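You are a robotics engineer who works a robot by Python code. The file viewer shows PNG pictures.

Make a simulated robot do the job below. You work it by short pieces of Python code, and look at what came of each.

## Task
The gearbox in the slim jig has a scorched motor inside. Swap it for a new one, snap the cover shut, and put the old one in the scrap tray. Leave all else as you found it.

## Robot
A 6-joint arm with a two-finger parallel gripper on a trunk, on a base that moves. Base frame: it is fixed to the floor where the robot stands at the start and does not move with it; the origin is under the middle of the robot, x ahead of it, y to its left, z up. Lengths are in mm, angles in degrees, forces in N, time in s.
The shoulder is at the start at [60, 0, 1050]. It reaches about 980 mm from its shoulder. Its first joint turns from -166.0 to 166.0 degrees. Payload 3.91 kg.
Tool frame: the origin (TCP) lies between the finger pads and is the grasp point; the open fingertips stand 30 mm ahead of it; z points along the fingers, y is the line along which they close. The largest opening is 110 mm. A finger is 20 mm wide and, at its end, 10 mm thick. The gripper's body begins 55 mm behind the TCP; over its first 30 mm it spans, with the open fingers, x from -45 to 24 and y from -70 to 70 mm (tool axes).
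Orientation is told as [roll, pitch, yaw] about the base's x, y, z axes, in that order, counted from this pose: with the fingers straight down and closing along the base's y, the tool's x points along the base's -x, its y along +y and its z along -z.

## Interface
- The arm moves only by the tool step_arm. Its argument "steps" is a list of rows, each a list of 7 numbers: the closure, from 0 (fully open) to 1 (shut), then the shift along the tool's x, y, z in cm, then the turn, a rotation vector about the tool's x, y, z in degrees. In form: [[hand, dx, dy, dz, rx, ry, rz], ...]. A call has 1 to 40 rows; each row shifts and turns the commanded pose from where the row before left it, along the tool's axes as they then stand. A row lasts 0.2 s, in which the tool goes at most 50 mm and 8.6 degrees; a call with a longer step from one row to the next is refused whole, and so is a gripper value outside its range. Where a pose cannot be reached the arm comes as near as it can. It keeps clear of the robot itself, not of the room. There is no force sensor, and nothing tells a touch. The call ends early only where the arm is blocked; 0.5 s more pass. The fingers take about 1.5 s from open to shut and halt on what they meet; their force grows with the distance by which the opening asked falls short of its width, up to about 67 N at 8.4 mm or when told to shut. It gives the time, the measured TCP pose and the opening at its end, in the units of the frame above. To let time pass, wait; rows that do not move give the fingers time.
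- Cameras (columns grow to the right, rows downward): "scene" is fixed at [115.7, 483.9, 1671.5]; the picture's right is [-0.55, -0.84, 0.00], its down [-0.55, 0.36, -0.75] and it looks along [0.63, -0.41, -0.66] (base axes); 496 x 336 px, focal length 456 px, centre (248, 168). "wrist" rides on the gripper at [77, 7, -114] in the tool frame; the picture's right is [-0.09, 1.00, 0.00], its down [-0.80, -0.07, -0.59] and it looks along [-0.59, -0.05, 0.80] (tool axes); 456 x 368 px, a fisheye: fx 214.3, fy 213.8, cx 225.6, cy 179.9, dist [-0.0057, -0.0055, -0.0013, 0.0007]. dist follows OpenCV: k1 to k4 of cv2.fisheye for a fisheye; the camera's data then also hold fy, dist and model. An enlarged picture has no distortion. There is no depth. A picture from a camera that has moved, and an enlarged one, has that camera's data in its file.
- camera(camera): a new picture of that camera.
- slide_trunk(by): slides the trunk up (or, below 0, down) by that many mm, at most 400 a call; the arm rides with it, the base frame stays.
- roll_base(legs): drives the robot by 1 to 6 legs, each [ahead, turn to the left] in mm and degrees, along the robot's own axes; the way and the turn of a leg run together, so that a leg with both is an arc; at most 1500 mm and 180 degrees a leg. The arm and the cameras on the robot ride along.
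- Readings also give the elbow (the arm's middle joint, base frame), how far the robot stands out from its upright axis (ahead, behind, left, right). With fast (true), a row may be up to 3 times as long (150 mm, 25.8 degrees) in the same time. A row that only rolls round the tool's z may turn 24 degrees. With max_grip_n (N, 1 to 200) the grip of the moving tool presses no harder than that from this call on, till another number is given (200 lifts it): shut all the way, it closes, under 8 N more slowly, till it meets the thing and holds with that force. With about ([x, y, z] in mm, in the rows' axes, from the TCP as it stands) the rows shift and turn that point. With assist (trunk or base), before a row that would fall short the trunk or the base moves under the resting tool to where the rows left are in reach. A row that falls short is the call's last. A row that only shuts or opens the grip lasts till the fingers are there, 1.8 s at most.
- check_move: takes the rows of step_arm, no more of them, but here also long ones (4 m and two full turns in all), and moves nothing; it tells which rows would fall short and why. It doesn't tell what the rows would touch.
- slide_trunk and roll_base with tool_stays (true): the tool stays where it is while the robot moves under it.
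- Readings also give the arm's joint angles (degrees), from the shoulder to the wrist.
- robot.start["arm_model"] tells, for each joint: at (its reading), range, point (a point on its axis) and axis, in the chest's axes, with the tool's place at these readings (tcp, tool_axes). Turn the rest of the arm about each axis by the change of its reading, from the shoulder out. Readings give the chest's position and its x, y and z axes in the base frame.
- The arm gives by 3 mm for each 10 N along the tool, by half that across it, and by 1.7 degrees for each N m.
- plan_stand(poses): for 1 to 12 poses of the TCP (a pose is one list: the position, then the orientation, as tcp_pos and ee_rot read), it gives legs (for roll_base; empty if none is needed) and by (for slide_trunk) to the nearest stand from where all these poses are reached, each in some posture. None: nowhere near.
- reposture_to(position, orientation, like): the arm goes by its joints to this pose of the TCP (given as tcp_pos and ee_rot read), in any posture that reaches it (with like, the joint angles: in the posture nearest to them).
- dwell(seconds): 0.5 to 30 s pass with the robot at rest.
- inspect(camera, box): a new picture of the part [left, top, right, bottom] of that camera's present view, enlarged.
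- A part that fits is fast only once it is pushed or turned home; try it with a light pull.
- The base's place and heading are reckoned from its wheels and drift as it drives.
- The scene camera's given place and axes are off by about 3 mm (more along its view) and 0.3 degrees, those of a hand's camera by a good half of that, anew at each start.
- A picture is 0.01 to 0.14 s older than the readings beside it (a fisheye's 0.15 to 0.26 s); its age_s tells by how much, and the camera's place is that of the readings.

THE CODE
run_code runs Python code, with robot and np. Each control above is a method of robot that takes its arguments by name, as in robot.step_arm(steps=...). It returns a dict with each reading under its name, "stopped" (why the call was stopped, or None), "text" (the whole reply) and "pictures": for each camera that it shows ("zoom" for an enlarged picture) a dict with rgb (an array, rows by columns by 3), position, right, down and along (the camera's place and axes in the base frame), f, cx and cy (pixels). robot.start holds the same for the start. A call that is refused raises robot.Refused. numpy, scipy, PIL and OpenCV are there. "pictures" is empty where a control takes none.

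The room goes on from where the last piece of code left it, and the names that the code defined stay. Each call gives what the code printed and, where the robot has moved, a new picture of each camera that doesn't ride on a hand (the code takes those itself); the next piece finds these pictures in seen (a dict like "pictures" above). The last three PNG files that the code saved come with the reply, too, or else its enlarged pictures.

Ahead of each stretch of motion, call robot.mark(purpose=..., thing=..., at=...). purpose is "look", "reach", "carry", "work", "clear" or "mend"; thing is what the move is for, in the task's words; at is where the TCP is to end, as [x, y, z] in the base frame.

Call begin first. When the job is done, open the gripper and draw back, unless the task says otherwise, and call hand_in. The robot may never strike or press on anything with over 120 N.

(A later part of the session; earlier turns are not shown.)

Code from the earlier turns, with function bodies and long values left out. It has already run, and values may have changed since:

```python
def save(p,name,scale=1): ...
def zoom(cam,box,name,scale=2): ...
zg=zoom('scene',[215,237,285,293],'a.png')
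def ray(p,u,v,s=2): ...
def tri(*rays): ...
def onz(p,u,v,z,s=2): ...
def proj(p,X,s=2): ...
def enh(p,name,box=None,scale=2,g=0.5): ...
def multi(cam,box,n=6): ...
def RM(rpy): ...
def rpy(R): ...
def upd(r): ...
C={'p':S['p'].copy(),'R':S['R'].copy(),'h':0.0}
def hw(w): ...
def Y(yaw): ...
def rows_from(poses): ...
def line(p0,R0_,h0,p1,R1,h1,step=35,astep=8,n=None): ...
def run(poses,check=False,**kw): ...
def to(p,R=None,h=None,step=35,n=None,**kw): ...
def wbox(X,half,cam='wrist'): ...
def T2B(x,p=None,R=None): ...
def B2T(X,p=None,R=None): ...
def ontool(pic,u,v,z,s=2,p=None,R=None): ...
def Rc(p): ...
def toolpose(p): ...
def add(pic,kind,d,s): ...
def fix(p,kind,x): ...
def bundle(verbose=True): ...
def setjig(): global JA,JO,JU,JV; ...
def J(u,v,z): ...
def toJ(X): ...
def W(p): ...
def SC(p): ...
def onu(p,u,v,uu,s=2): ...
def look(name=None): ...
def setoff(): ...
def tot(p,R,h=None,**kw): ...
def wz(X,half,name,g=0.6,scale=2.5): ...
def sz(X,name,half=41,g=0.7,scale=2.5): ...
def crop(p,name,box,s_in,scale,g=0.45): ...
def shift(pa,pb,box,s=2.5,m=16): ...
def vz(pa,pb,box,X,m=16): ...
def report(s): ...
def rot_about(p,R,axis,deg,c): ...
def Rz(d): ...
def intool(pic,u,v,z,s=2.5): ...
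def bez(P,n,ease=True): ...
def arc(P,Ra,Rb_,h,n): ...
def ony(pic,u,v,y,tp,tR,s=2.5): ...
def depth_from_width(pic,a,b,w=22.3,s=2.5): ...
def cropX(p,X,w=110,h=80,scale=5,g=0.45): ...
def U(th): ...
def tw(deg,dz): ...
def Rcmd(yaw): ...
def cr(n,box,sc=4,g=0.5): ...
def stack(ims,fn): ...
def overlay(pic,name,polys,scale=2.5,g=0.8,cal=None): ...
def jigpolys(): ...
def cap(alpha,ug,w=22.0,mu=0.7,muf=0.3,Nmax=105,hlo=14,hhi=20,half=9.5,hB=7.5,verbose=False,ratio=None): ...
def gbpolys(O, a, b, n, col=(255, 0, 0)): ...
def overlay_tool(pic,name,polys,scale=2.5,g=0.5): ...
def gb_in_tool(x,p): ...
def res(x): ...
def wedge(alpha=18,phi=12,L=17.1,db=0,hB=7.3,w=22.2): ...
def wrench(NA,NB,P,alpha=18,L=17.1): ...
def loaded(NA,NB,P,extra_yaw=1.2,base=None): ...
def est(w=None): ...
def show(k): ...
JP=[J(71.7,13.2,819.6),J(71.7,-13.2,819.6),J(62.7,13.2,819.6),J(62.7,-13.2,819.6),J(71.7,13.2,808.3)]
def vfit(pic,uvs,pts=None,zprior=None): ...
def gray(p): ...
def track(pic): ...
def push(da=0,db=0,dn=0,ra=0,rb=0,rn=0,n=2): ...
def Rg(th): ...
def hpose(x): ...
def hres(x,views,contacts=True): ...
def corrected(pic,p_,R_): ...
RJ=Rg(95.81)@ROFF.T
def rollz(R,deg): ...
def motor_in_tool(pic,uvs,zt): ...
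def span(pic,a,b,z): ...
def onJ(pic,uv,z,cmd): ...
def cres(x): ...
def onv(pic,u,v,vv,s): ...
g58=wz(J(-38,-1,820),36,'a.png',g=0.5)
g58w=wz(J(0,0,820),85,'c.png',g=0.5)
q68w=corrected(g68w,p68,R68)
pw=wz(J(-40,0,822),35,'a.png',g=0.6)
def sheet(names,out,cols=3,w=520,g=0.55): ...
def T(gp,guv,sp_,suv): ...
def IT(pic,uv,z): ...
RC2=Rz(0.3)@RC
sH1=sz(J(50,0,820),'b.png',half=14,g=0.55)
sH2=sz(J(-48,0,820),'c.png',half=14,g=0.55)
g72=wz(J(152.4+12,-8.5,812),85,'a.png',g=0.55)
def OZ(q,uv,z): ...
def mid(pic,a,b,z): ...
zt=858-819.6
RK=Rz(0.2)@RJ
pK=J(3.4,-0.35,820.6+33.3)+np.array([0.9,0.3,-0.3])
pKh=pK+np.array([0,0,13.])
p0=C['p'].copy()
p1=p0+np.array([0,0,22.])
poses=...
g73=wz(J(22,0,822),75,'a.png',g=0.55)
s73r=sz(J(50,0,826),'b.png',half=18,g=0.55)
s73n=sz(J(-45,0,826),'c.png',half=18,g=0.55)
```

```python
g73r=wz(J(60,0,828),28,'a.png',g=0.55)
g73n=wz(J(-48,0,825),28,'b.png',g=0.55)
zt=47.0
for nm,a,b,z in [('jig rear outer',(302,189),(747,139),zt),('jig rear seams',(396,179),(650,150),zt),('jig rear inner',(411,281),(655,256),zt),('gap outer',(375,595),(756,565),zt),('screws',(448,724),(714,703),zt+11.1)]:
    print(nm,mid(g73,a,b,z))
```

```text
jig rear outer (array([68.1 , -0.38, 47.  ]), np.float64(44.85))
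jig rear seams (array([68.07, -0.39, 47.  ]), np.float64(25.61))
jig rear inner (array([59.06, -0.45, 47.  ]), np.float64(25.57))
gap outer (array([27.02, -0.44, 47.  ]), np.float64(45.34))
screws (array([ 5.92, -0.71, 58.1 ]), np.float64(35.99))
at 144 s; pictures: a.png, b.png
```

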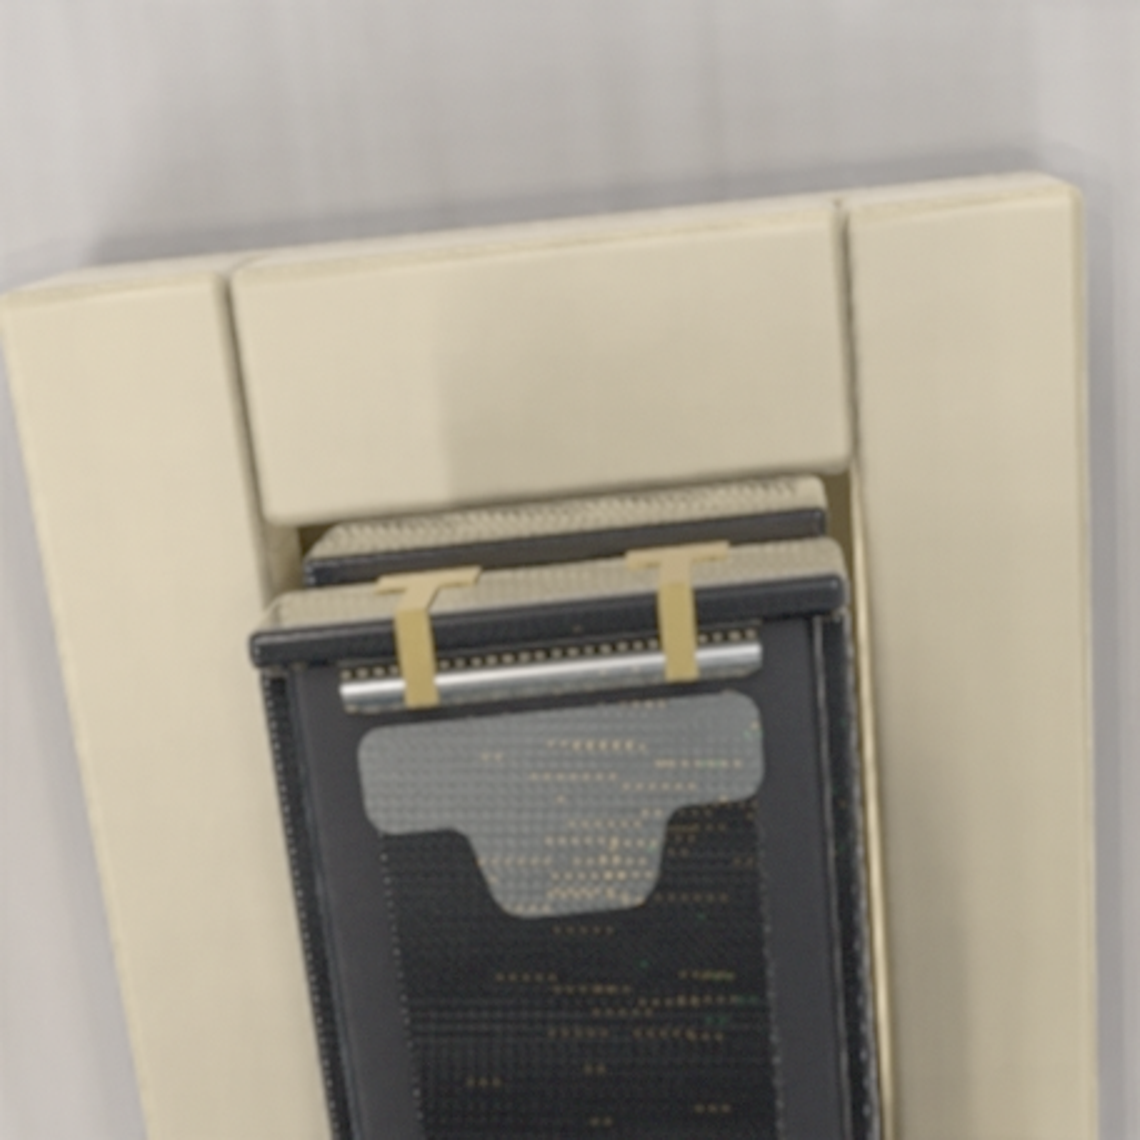

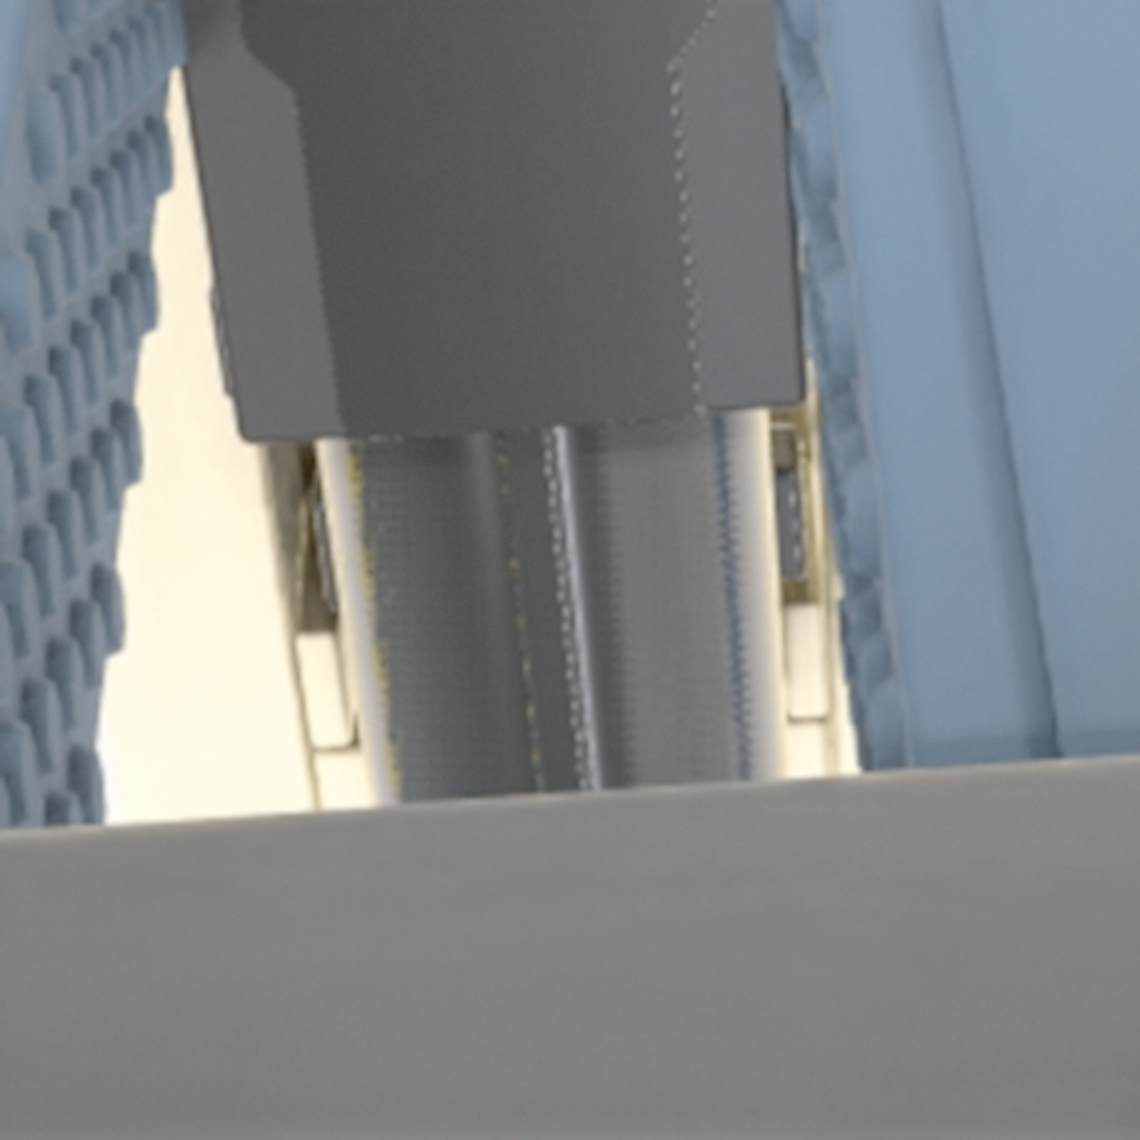

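```python
print('H rear',mid(g73r,(304,561),(826,507),46.0))
print('C rear rim',mid(g73r,(278,594),(840,536),33.3))
print('C rear top',mid(g73r,(250,634),(845,574),23.5))
print('jig inner',mid(g73r,(264,528),(853,466),47))
print('jig front seams',mid(g73n,(312,752),(832,719),47))
print('jig front seams2',mid(g73n,(296,633),(822,603),47))
print('H ears',mid(g73n,(313,500),(803,480),46))
print('C front top',mid(g73n,(241,441),(805,402),20.8))
print('C nose sides',mid(g73n,(378,803),(784,776),31.5),mid(g73n,(317,441),(769,410),31.5))
# scene check: cover corners vs housing corners
def scz(pic,uv,z): return np.round(toJ(onz(SC(pic),uv[0],uv[1],z,2.5)),2)
print('H rear near',scz(s73r,(628,678),820.6),'C rear near',[scz(s73r,(622,570),z) for z in (831,832,833)])
print('H rear far',scz(s73r,(415,455),820.6),'C rear far',[scz(s73r,(403,338),z) for z in (831,832,833)])
print('H nose near',scz(s73n,(890,447),820.6),'C nose near',[scz(s73n,(894,337),z) for z in (831,832,833)])
```

```text
H rear (array([57.82, -0.31, 46.  ]), np.float64(22.65))
C rear rim (array([58.11,  0.02, 33.3 ]), np.float64(22.53))
C rear top (array([58. ,  0. , 23.5]), np.float64(22.39))
jig inner (array([59.11, -0.49, 47.  ]), np.float64(25.56))
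jig front seams (array([-65.82,  -0.74,  47.  ]), np.float64(25.9))
jig front seams2 (array([-58.19,  -0.79,  47.  ]), np.float64(25.63))
H ears (array([-49.52,  -0.14,  46.  ]), np.float64(23.14))
C front top (array([-26.2,   0.1,  20.8]), np.float64(22.18))
C nose sides (array([-55.41,   0.31,  31.5 ]), np.float64(18.45)) (array([-34.6 ,   0.28,  31.5 ]), np.float64(19.22))
H rear near [ 60.7  11.  820.6] C rear near [array([ 60.23,  10.22, 831.  ]), array([ 60.63,  10.8 , 832.  ]), array([ 61.04,  11.38, 833.  ])]
H rear far [ 61.09 -11.3  820.6 ] C rear far [array([ 60.44, -12.84, 831.  ]), array([ 60.85, -12.24, 832.  ]), array([ 61.25, -11.63, 833.  ])]
H nose near [-60.39   8.85 820.6 ] C nose near [array([-61.21,   7.82, 831.  ]), array([-60.66,   8.4 , 832.  ]), array([-60.11,   8.98, 833.  ])]
at 144 s; pictures: none, as the robot has not moved
```

```python
pK2=pKh+RK[:,1]*(-0.33)+RK[:,0]*(-0.15); pK2[2]=866.6-11.7   # cmd height at which the rims touch
pK3=pK2+np.array([0,0,2.2])
robot.mark(purpose='carry',thing='cover of the gearbox',at=[float(x) for x in pK2])
run([(pK2+np.array([0,0,dz]),RK,1.0) for dz in (9,6,3.8,2.2,2.2)])
upd(robot.dwell(seconds=0.5))
g74r=wz(J(60,0,823),28,'a.png',g=0.55)
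s74r=sz(J(50,0,822),'b.png',half=18,g=0.55); s74n=sz(J(-45,0,822),'c.png',half=18,g=0.55)
g74n=wz(J(-48,0,825),28,'d.png',g=0.55)
```

```text
t 145.5 tcp [649.6, 137.4, 857.4] rot [-0.3, 0.3, -84.0] w 21.6 stopped None
   cmd [649.58 136.88 857.1 ] [ -0.02   0.31 -84.11] err [0.02 0.52 0.3 ]
t 146.0 tcp [649.5, 137.4, 857.4] rot [-0.3, 0.3, -84.0] w 21.6 stopped None
at 146 s; pictures: scene, b.png, c.png, d.png
```

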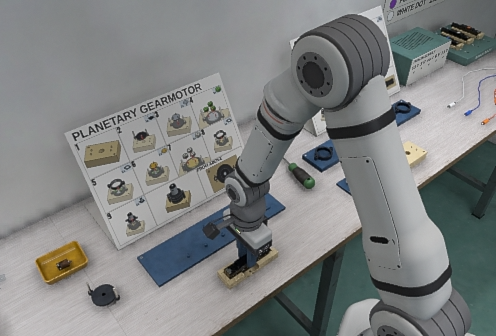

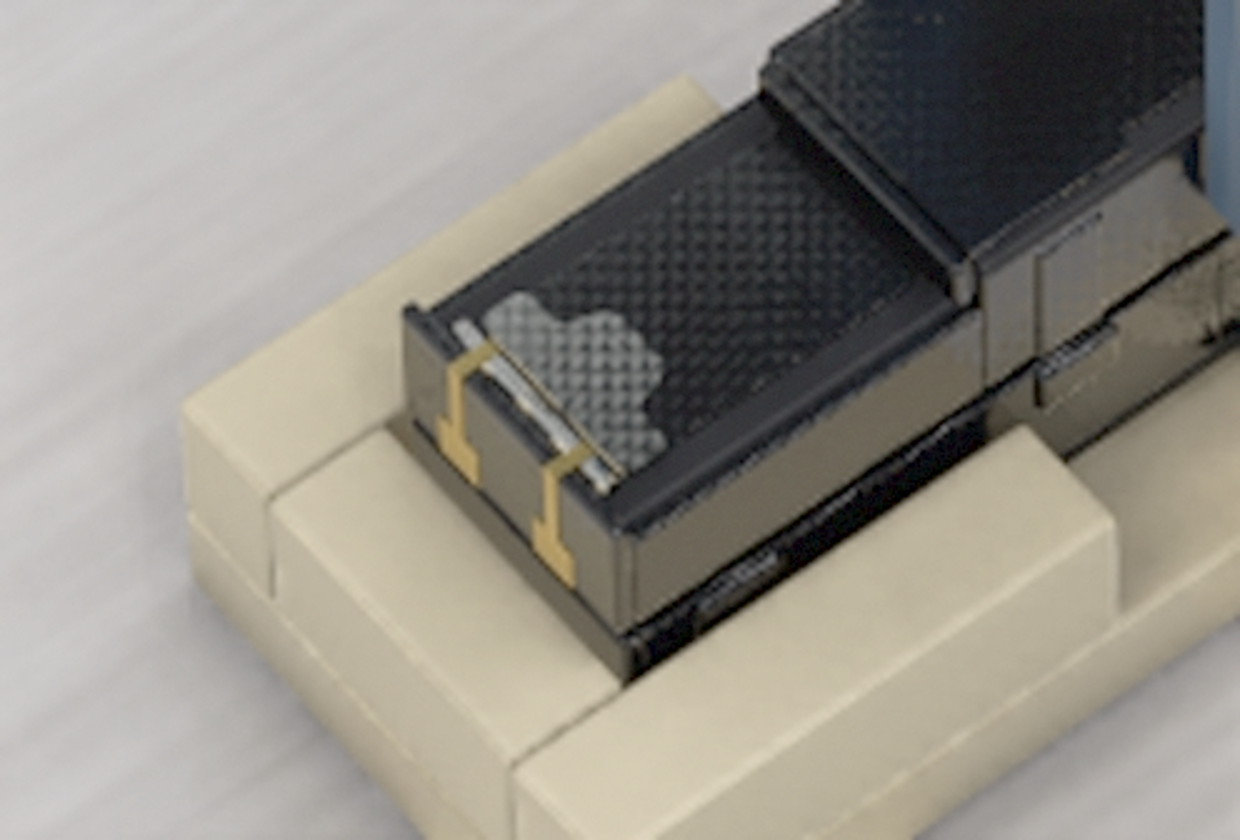

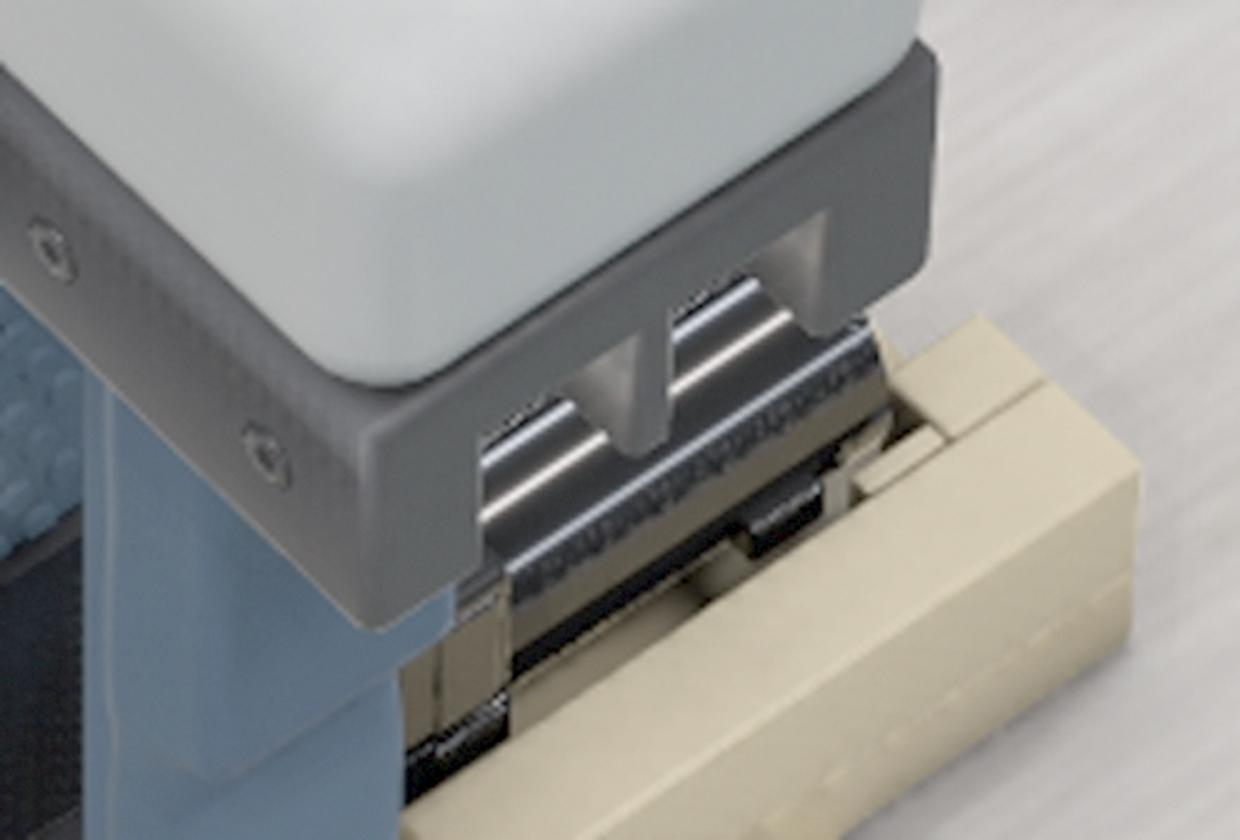

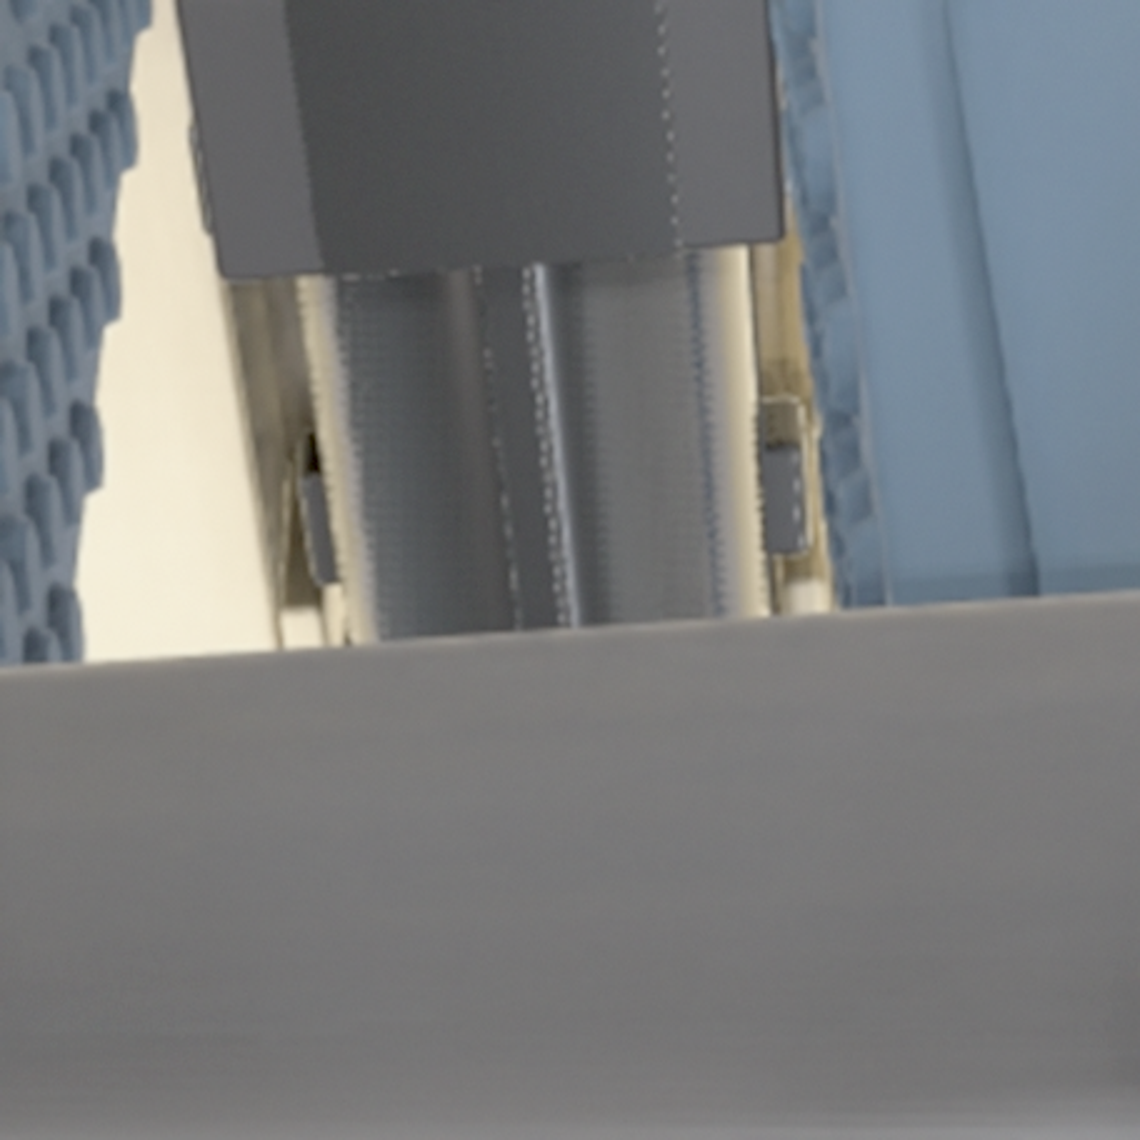

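View /workdir/runs/start0/a.png

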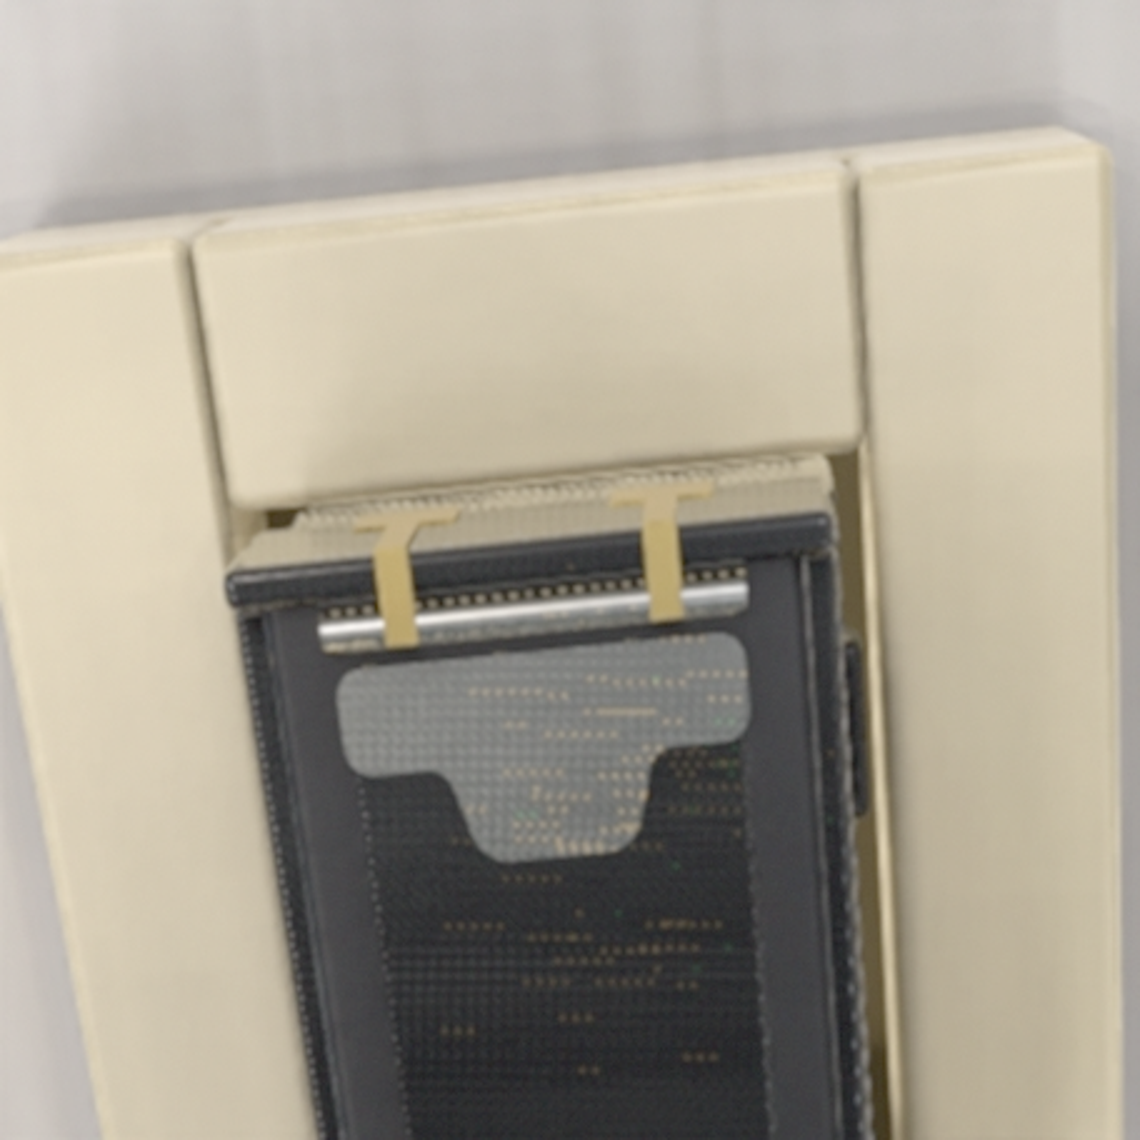

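```python
zt=37.2
print('jig inner',mid(g74r,(228,510),(863,441),zt))
print('jig seams',mid(g74r,(189,258),(852,178),zt), mid(g73r,(223,288),(842,216),47))
print('C rear top',mid(g74r,(226,572),(833,512),23.5))
print('H ears',mid(g74n,(301,476),(801,447),zt-1),mid(g74n,(320,584),(806,551),zt-1))
print('C nose sides',mid(g74n,(333,540),(763,500),31.5))
print('H rear near',scz(s74r,(628,643),820.6),'C rear near',[scz(s74r,(624,633),z) for z in (821,822,823)])
print('H nose near',scz(s74n,(890,412),820.6),'C nose near',[scz(s74n,(888,403),z) for z in (821,822,823)])
```

```text
jig inner (array([58.58,  0.08, 37.2 ]), np.float64(25.55))
jig seams (array([67.2 ,  0.11, 37.2 ]), np.float64(25.66)) (array([67.93, -0.54, 47.  ]), np.float64(25.87))
C rear top (array([57.98,  0.02, 23.5 ]), np.float64(22.4))
H ears (array([-49.58,   0.39,  36.2 ]), np.float64(22.72)) (array([-55.99,   0.45,  36.2 ]), np.float64(22.55))
C nose sides (array([-49.  ,   0.25,  31.5 ]), np.float64(19.19))
H rear near [ 60.68  10.97 820.6 ] C rear near [array([ 60.58,  10.44, 821.  ]), array([ 60.98,  11.01, 822.  ]), array([ 61.38,  11.58, 823.  ])]
H nose near [-60.47   8.76 820.6 ] C nose near [array([-60.66,   8.31, 821.  ]), array([-60.12,   8.88, 822.  ]), array([-59.58,   9.46, 823.  ])]
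at 146 s; pictures: none, as the robot has not moved
```

```python
pK4=pK2+RK[:,1]*0.18+RK[:,0]*(-0.55); pK4[2]=855.1
robot.mark(purpose='work',thing='cover of the gearbox',at=[float(x) for x in pK4])
run([(pK4+np.array([0,0,dz]),RK,1.0) for dz in (1.8,0.8,-0.5,-3,-6,-9,-12,-12)])
w75=look(); g75r=wz(J(60,0,823),28,'a.png',g=0.55)
s75r=sz(J(50,0,822),'b.png',half=18,g=0.55); s75n=sz(J(-45,0,822),'c.png',half=18,g=0.55)
```

```text
t 147.7 tcp [649.7, 136.7, 854.8] rot [-0.2, 0.1, -84.0] w 21.6 stopped None
   cmd [649.82 136.35 843.1 ] [ -0.02   0.31 -84.11] err [-0.12  0.35 11.7 ]
   true J [  3.86  -2.18 855.84] rpy [ -0.12   0.21 -83.98] off [ 0.95  1.05 12.74]
at 148 s; pictures: scene, a.png, b.png, c.png
```

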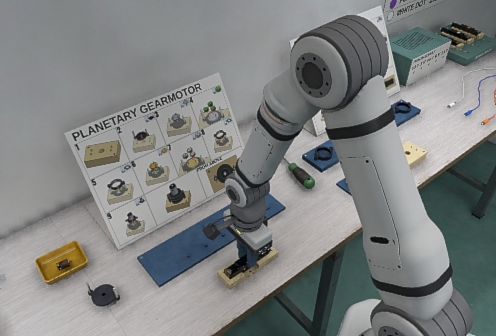

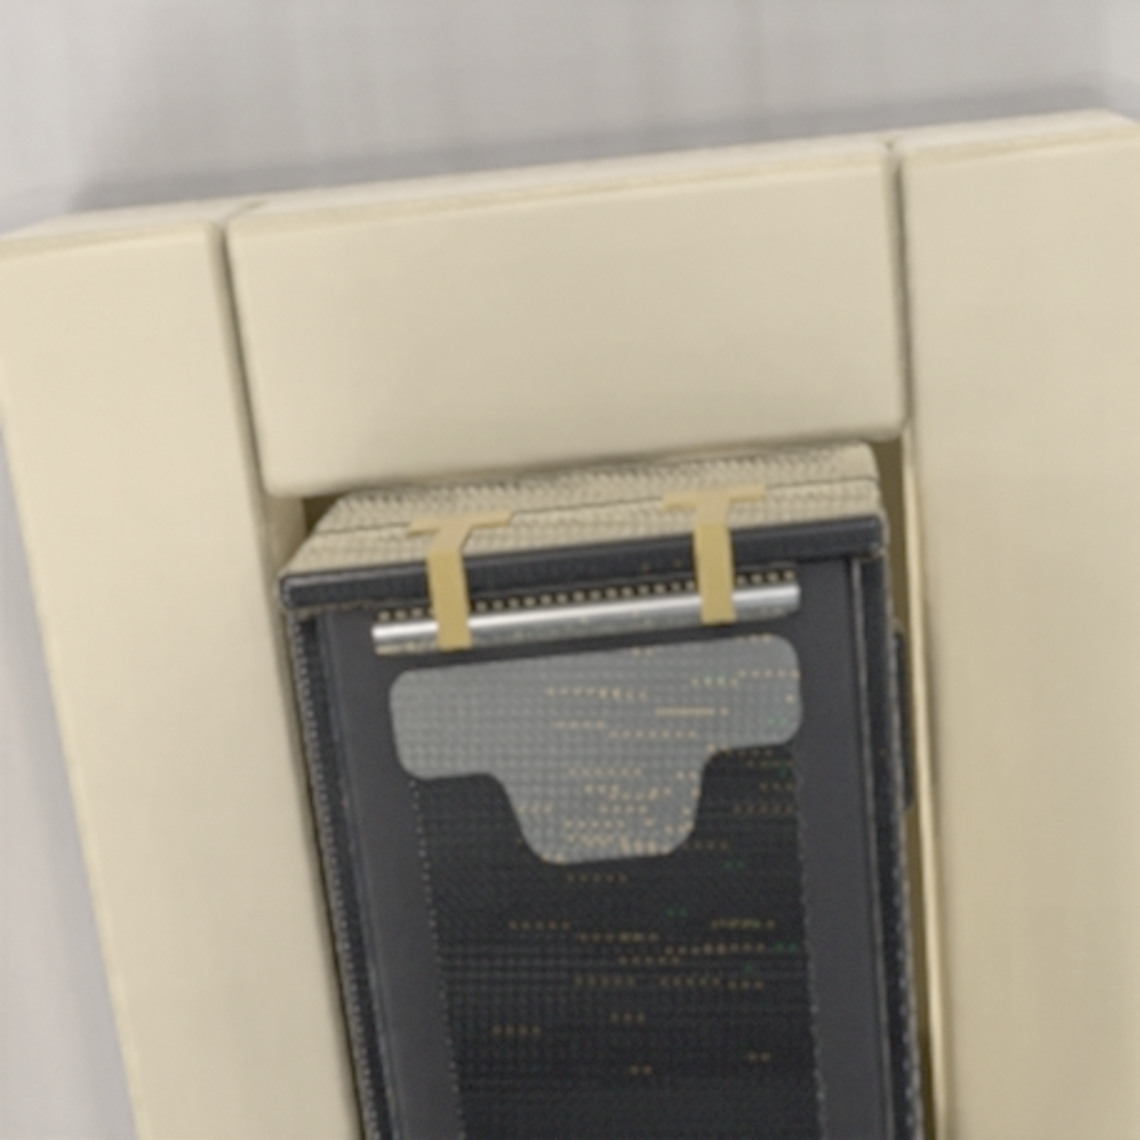

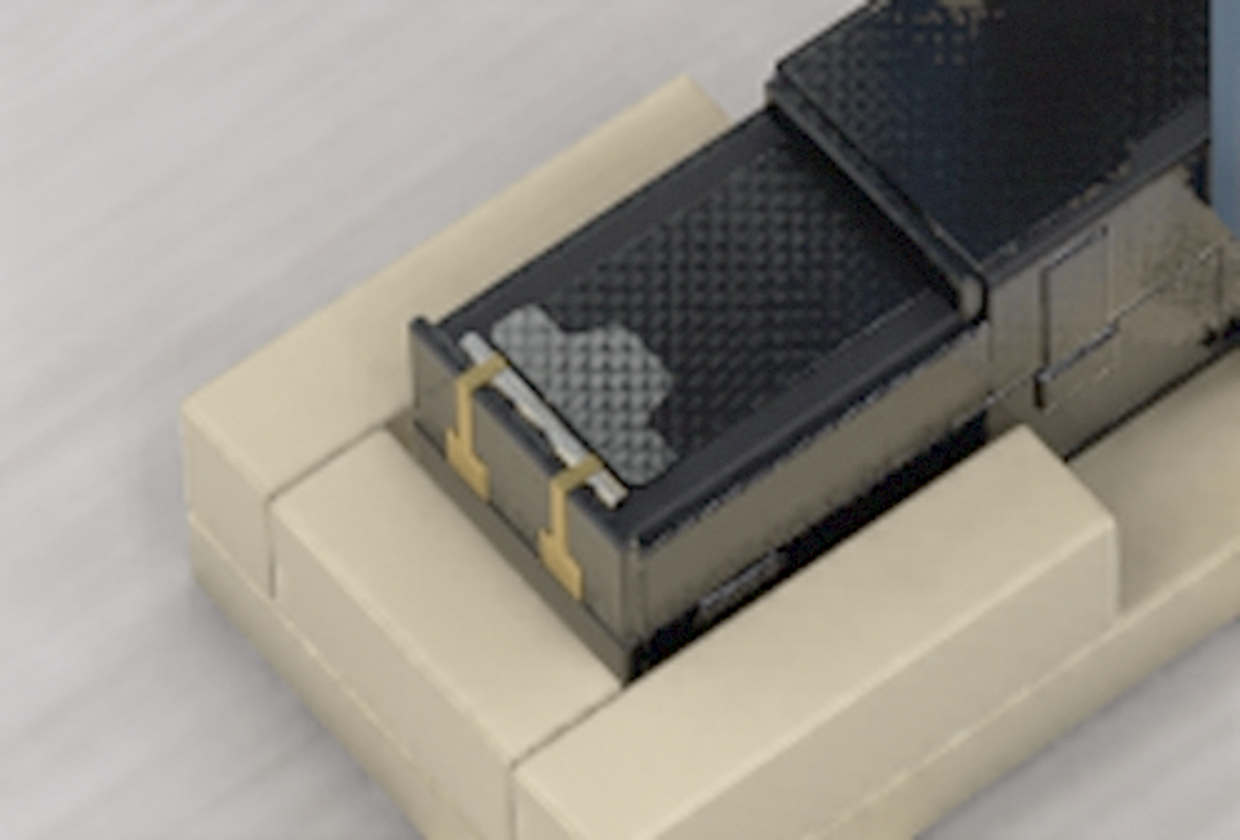

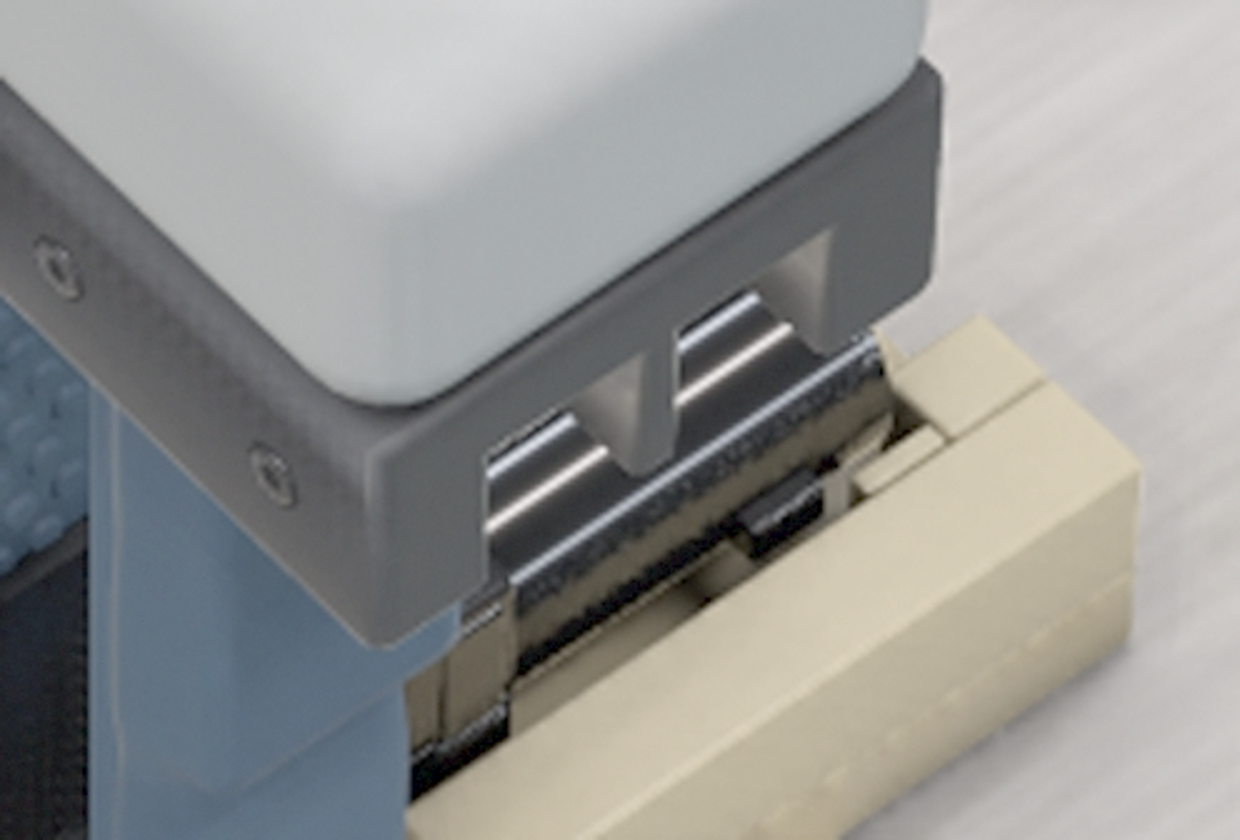

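```python
robot.mark(purpose='work',thing='cover of the gearbox',at=[float(x) for x in pK4+np.array([0,0,3.])])
run([(pK4+np.array([0,0,dz]),RK,1.0) for dz in (-7,-2,0.5,2,3,3)])
upd(robot.dwell(seconds=0.5))
g76r=wz(J(60,0,826),28,'a.png',g=0.55)
s76r=sz(J(50,0,822),'b.png',half=18,g=0.55); s76n=sz(J(-45,0,822),'c.png',half=18,g=0.55)
```

```text
t 149.0 tcp [649.9, 135.1, 858.4] rot [-0.3, 0.2, -84.0] w 21.6 stopped None
   cmd [649.82 136.35 858.1 ] [ -0.02   0.31 -84.11] err [ 0.08 -1.25  0.3 ]
t 149.5 tcp [650.1, 135.1, 858.2] rot [-0.3, 0.2, -84.0] w 21.6 stopped None
at 150 s; pictures: scene, a.png, b.png, c.png
```

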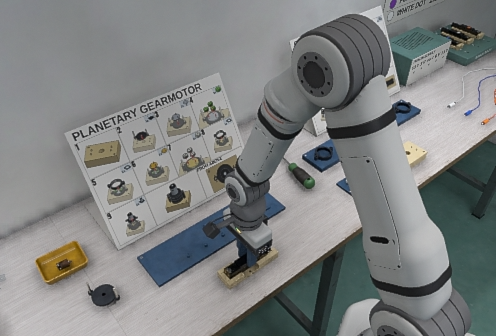

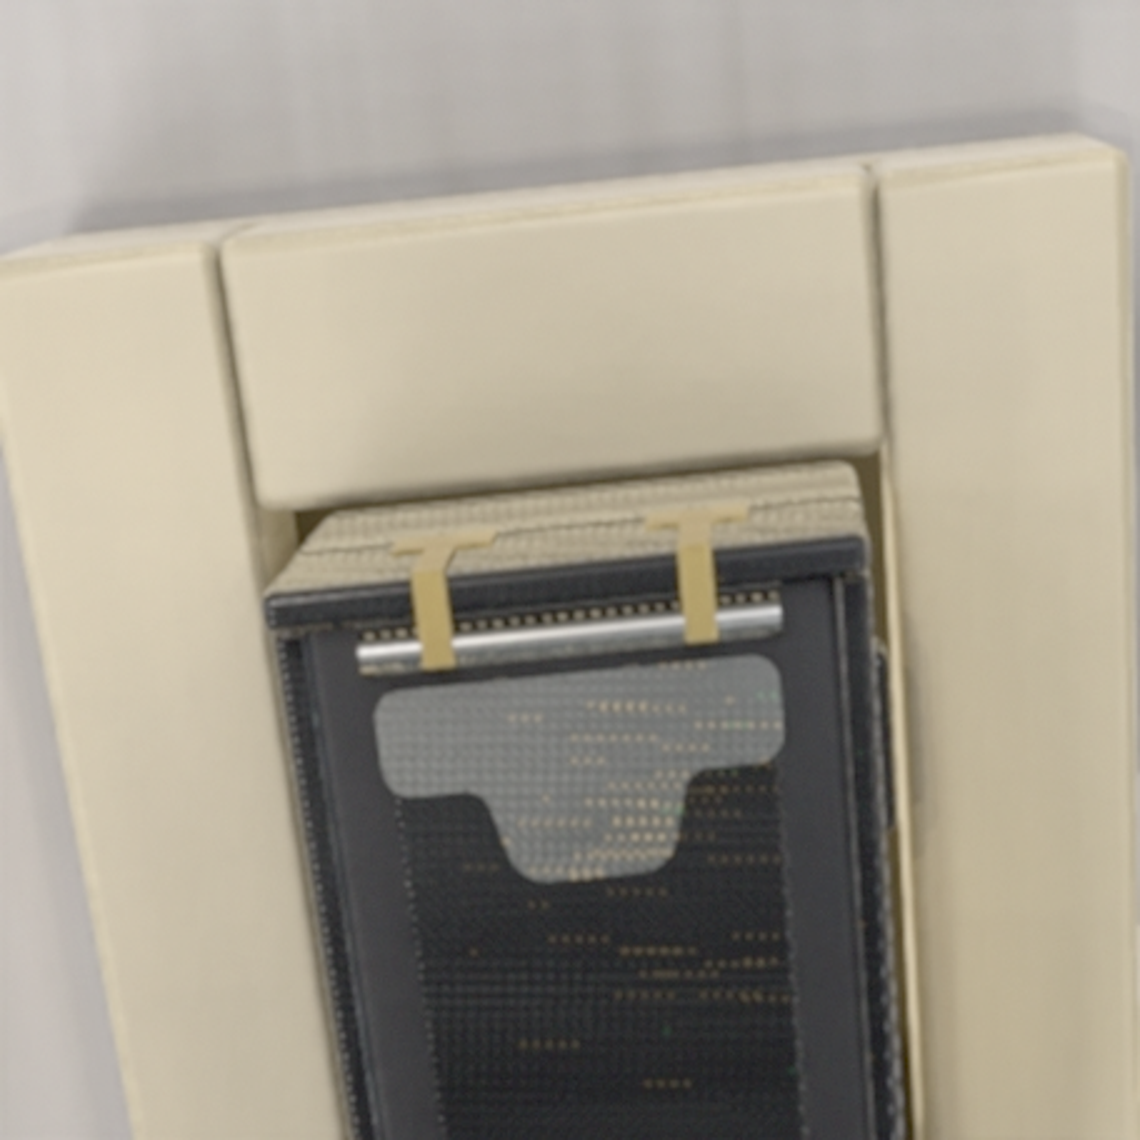

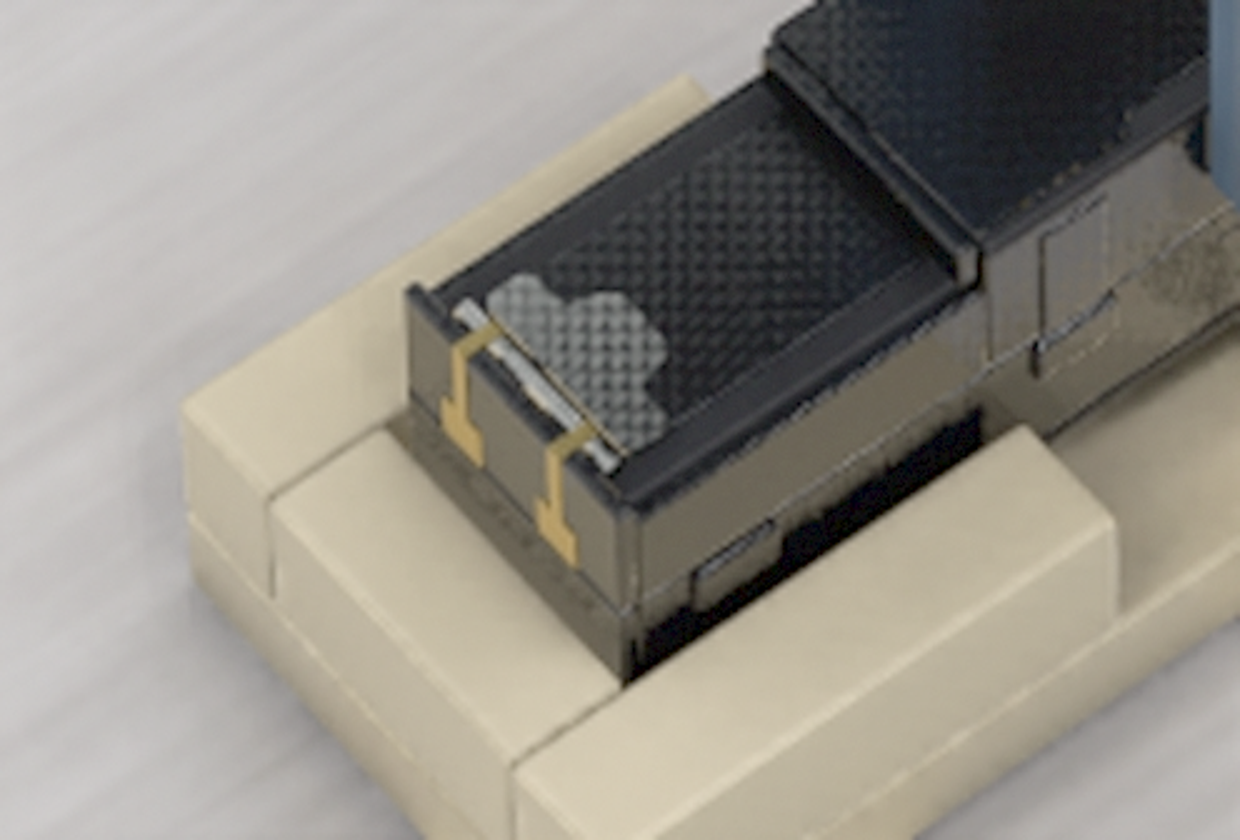

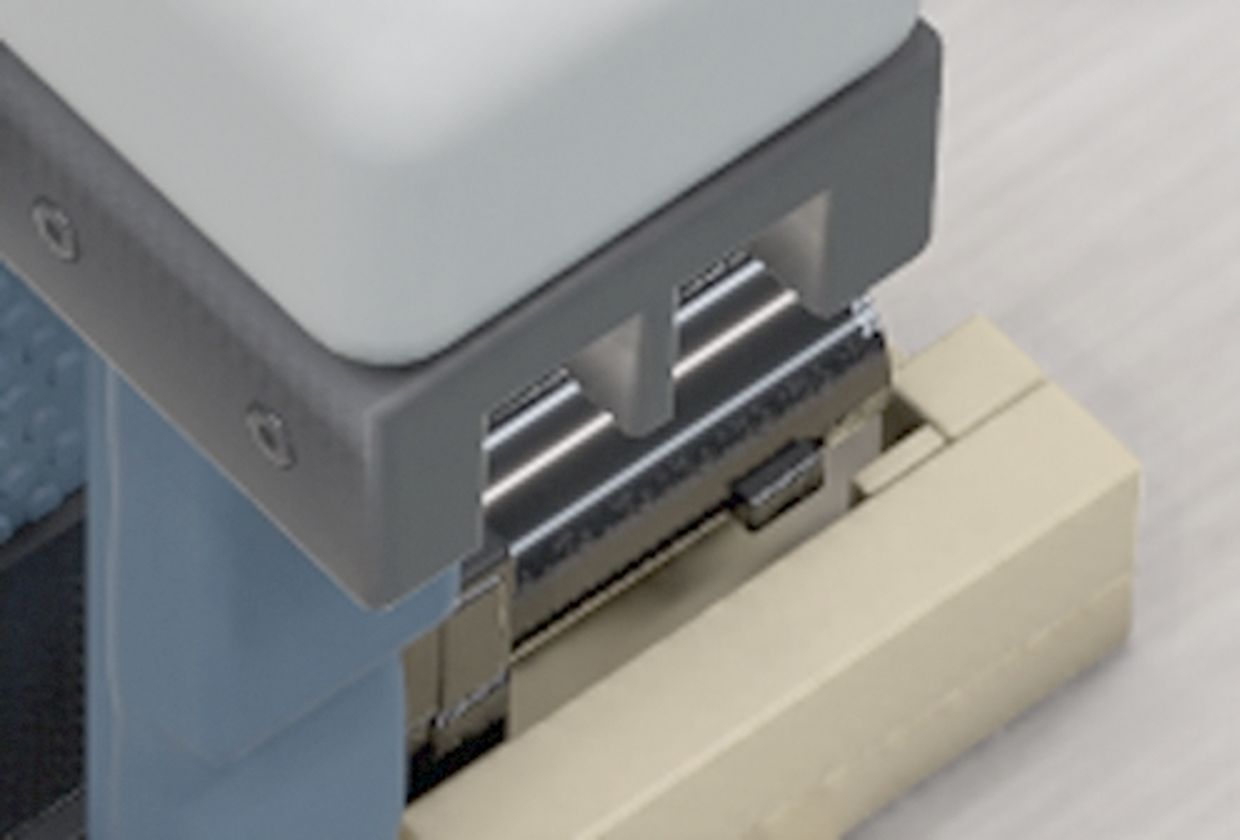

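```python
robot.mark(purpose='carry',thing='gearbox',at=[float(x) for x in pK4])
run([(pK4+np.array([0,0,dz]),RK,1.0) for dz in (1.3,0,-0.8)])
pE=np.array([590.,110.,975.])
robot.mark(purpose='clear',thing='gearbox',at=[float(x) for x in pE])
p0=C['p'].copy(); p1=p0+np.array([0,0,22.])
poses=[(p0,RK,hw(40)),(p0+np.array([0,0,6.]),RK,hw(50)),(p1,RK,hw(60))]+arc([p1,p1+np.array([0,0,45.]),pE-np.array([-25,-10,20.]),pE],RK,RK,0.0,4)
run(poses)
upd(robot.dwell(seconds=0.5))
sF=sz(J(0,0,820),'a.png',half=36,g=0.65)
wF=wz(J(0,0,825),60,'b.png',g=0.6)
enh(zg,'c.png',None,2.5,0.65)
```

```text
t 150.3 tcp [648.8, 134.9, 855.7] rot [-0.3, 0.2, -84.0] w 21.6 stopped None
   cmd [649.82 136.35 854.3 ] [ -0.02   0.31 -84.11] err [-1.02 -1.45  1.4 ]
t 152.6 tcp [590.0, 111.2, 976.2] rot [-0.2, 0.2, -84.0] w 109.7 stopped None
   cmd [590. 110. 975.] [ -0.02   0.31 -84.11] err [0.  1.2 1.2]
t 153.1 tcp [590.2, 111.3, 975.9] rot [-0.3, 0.2, -84.0] w 109.7 stopped None
at 153 s; pictures: scene, a.png, b.png, c.png
```

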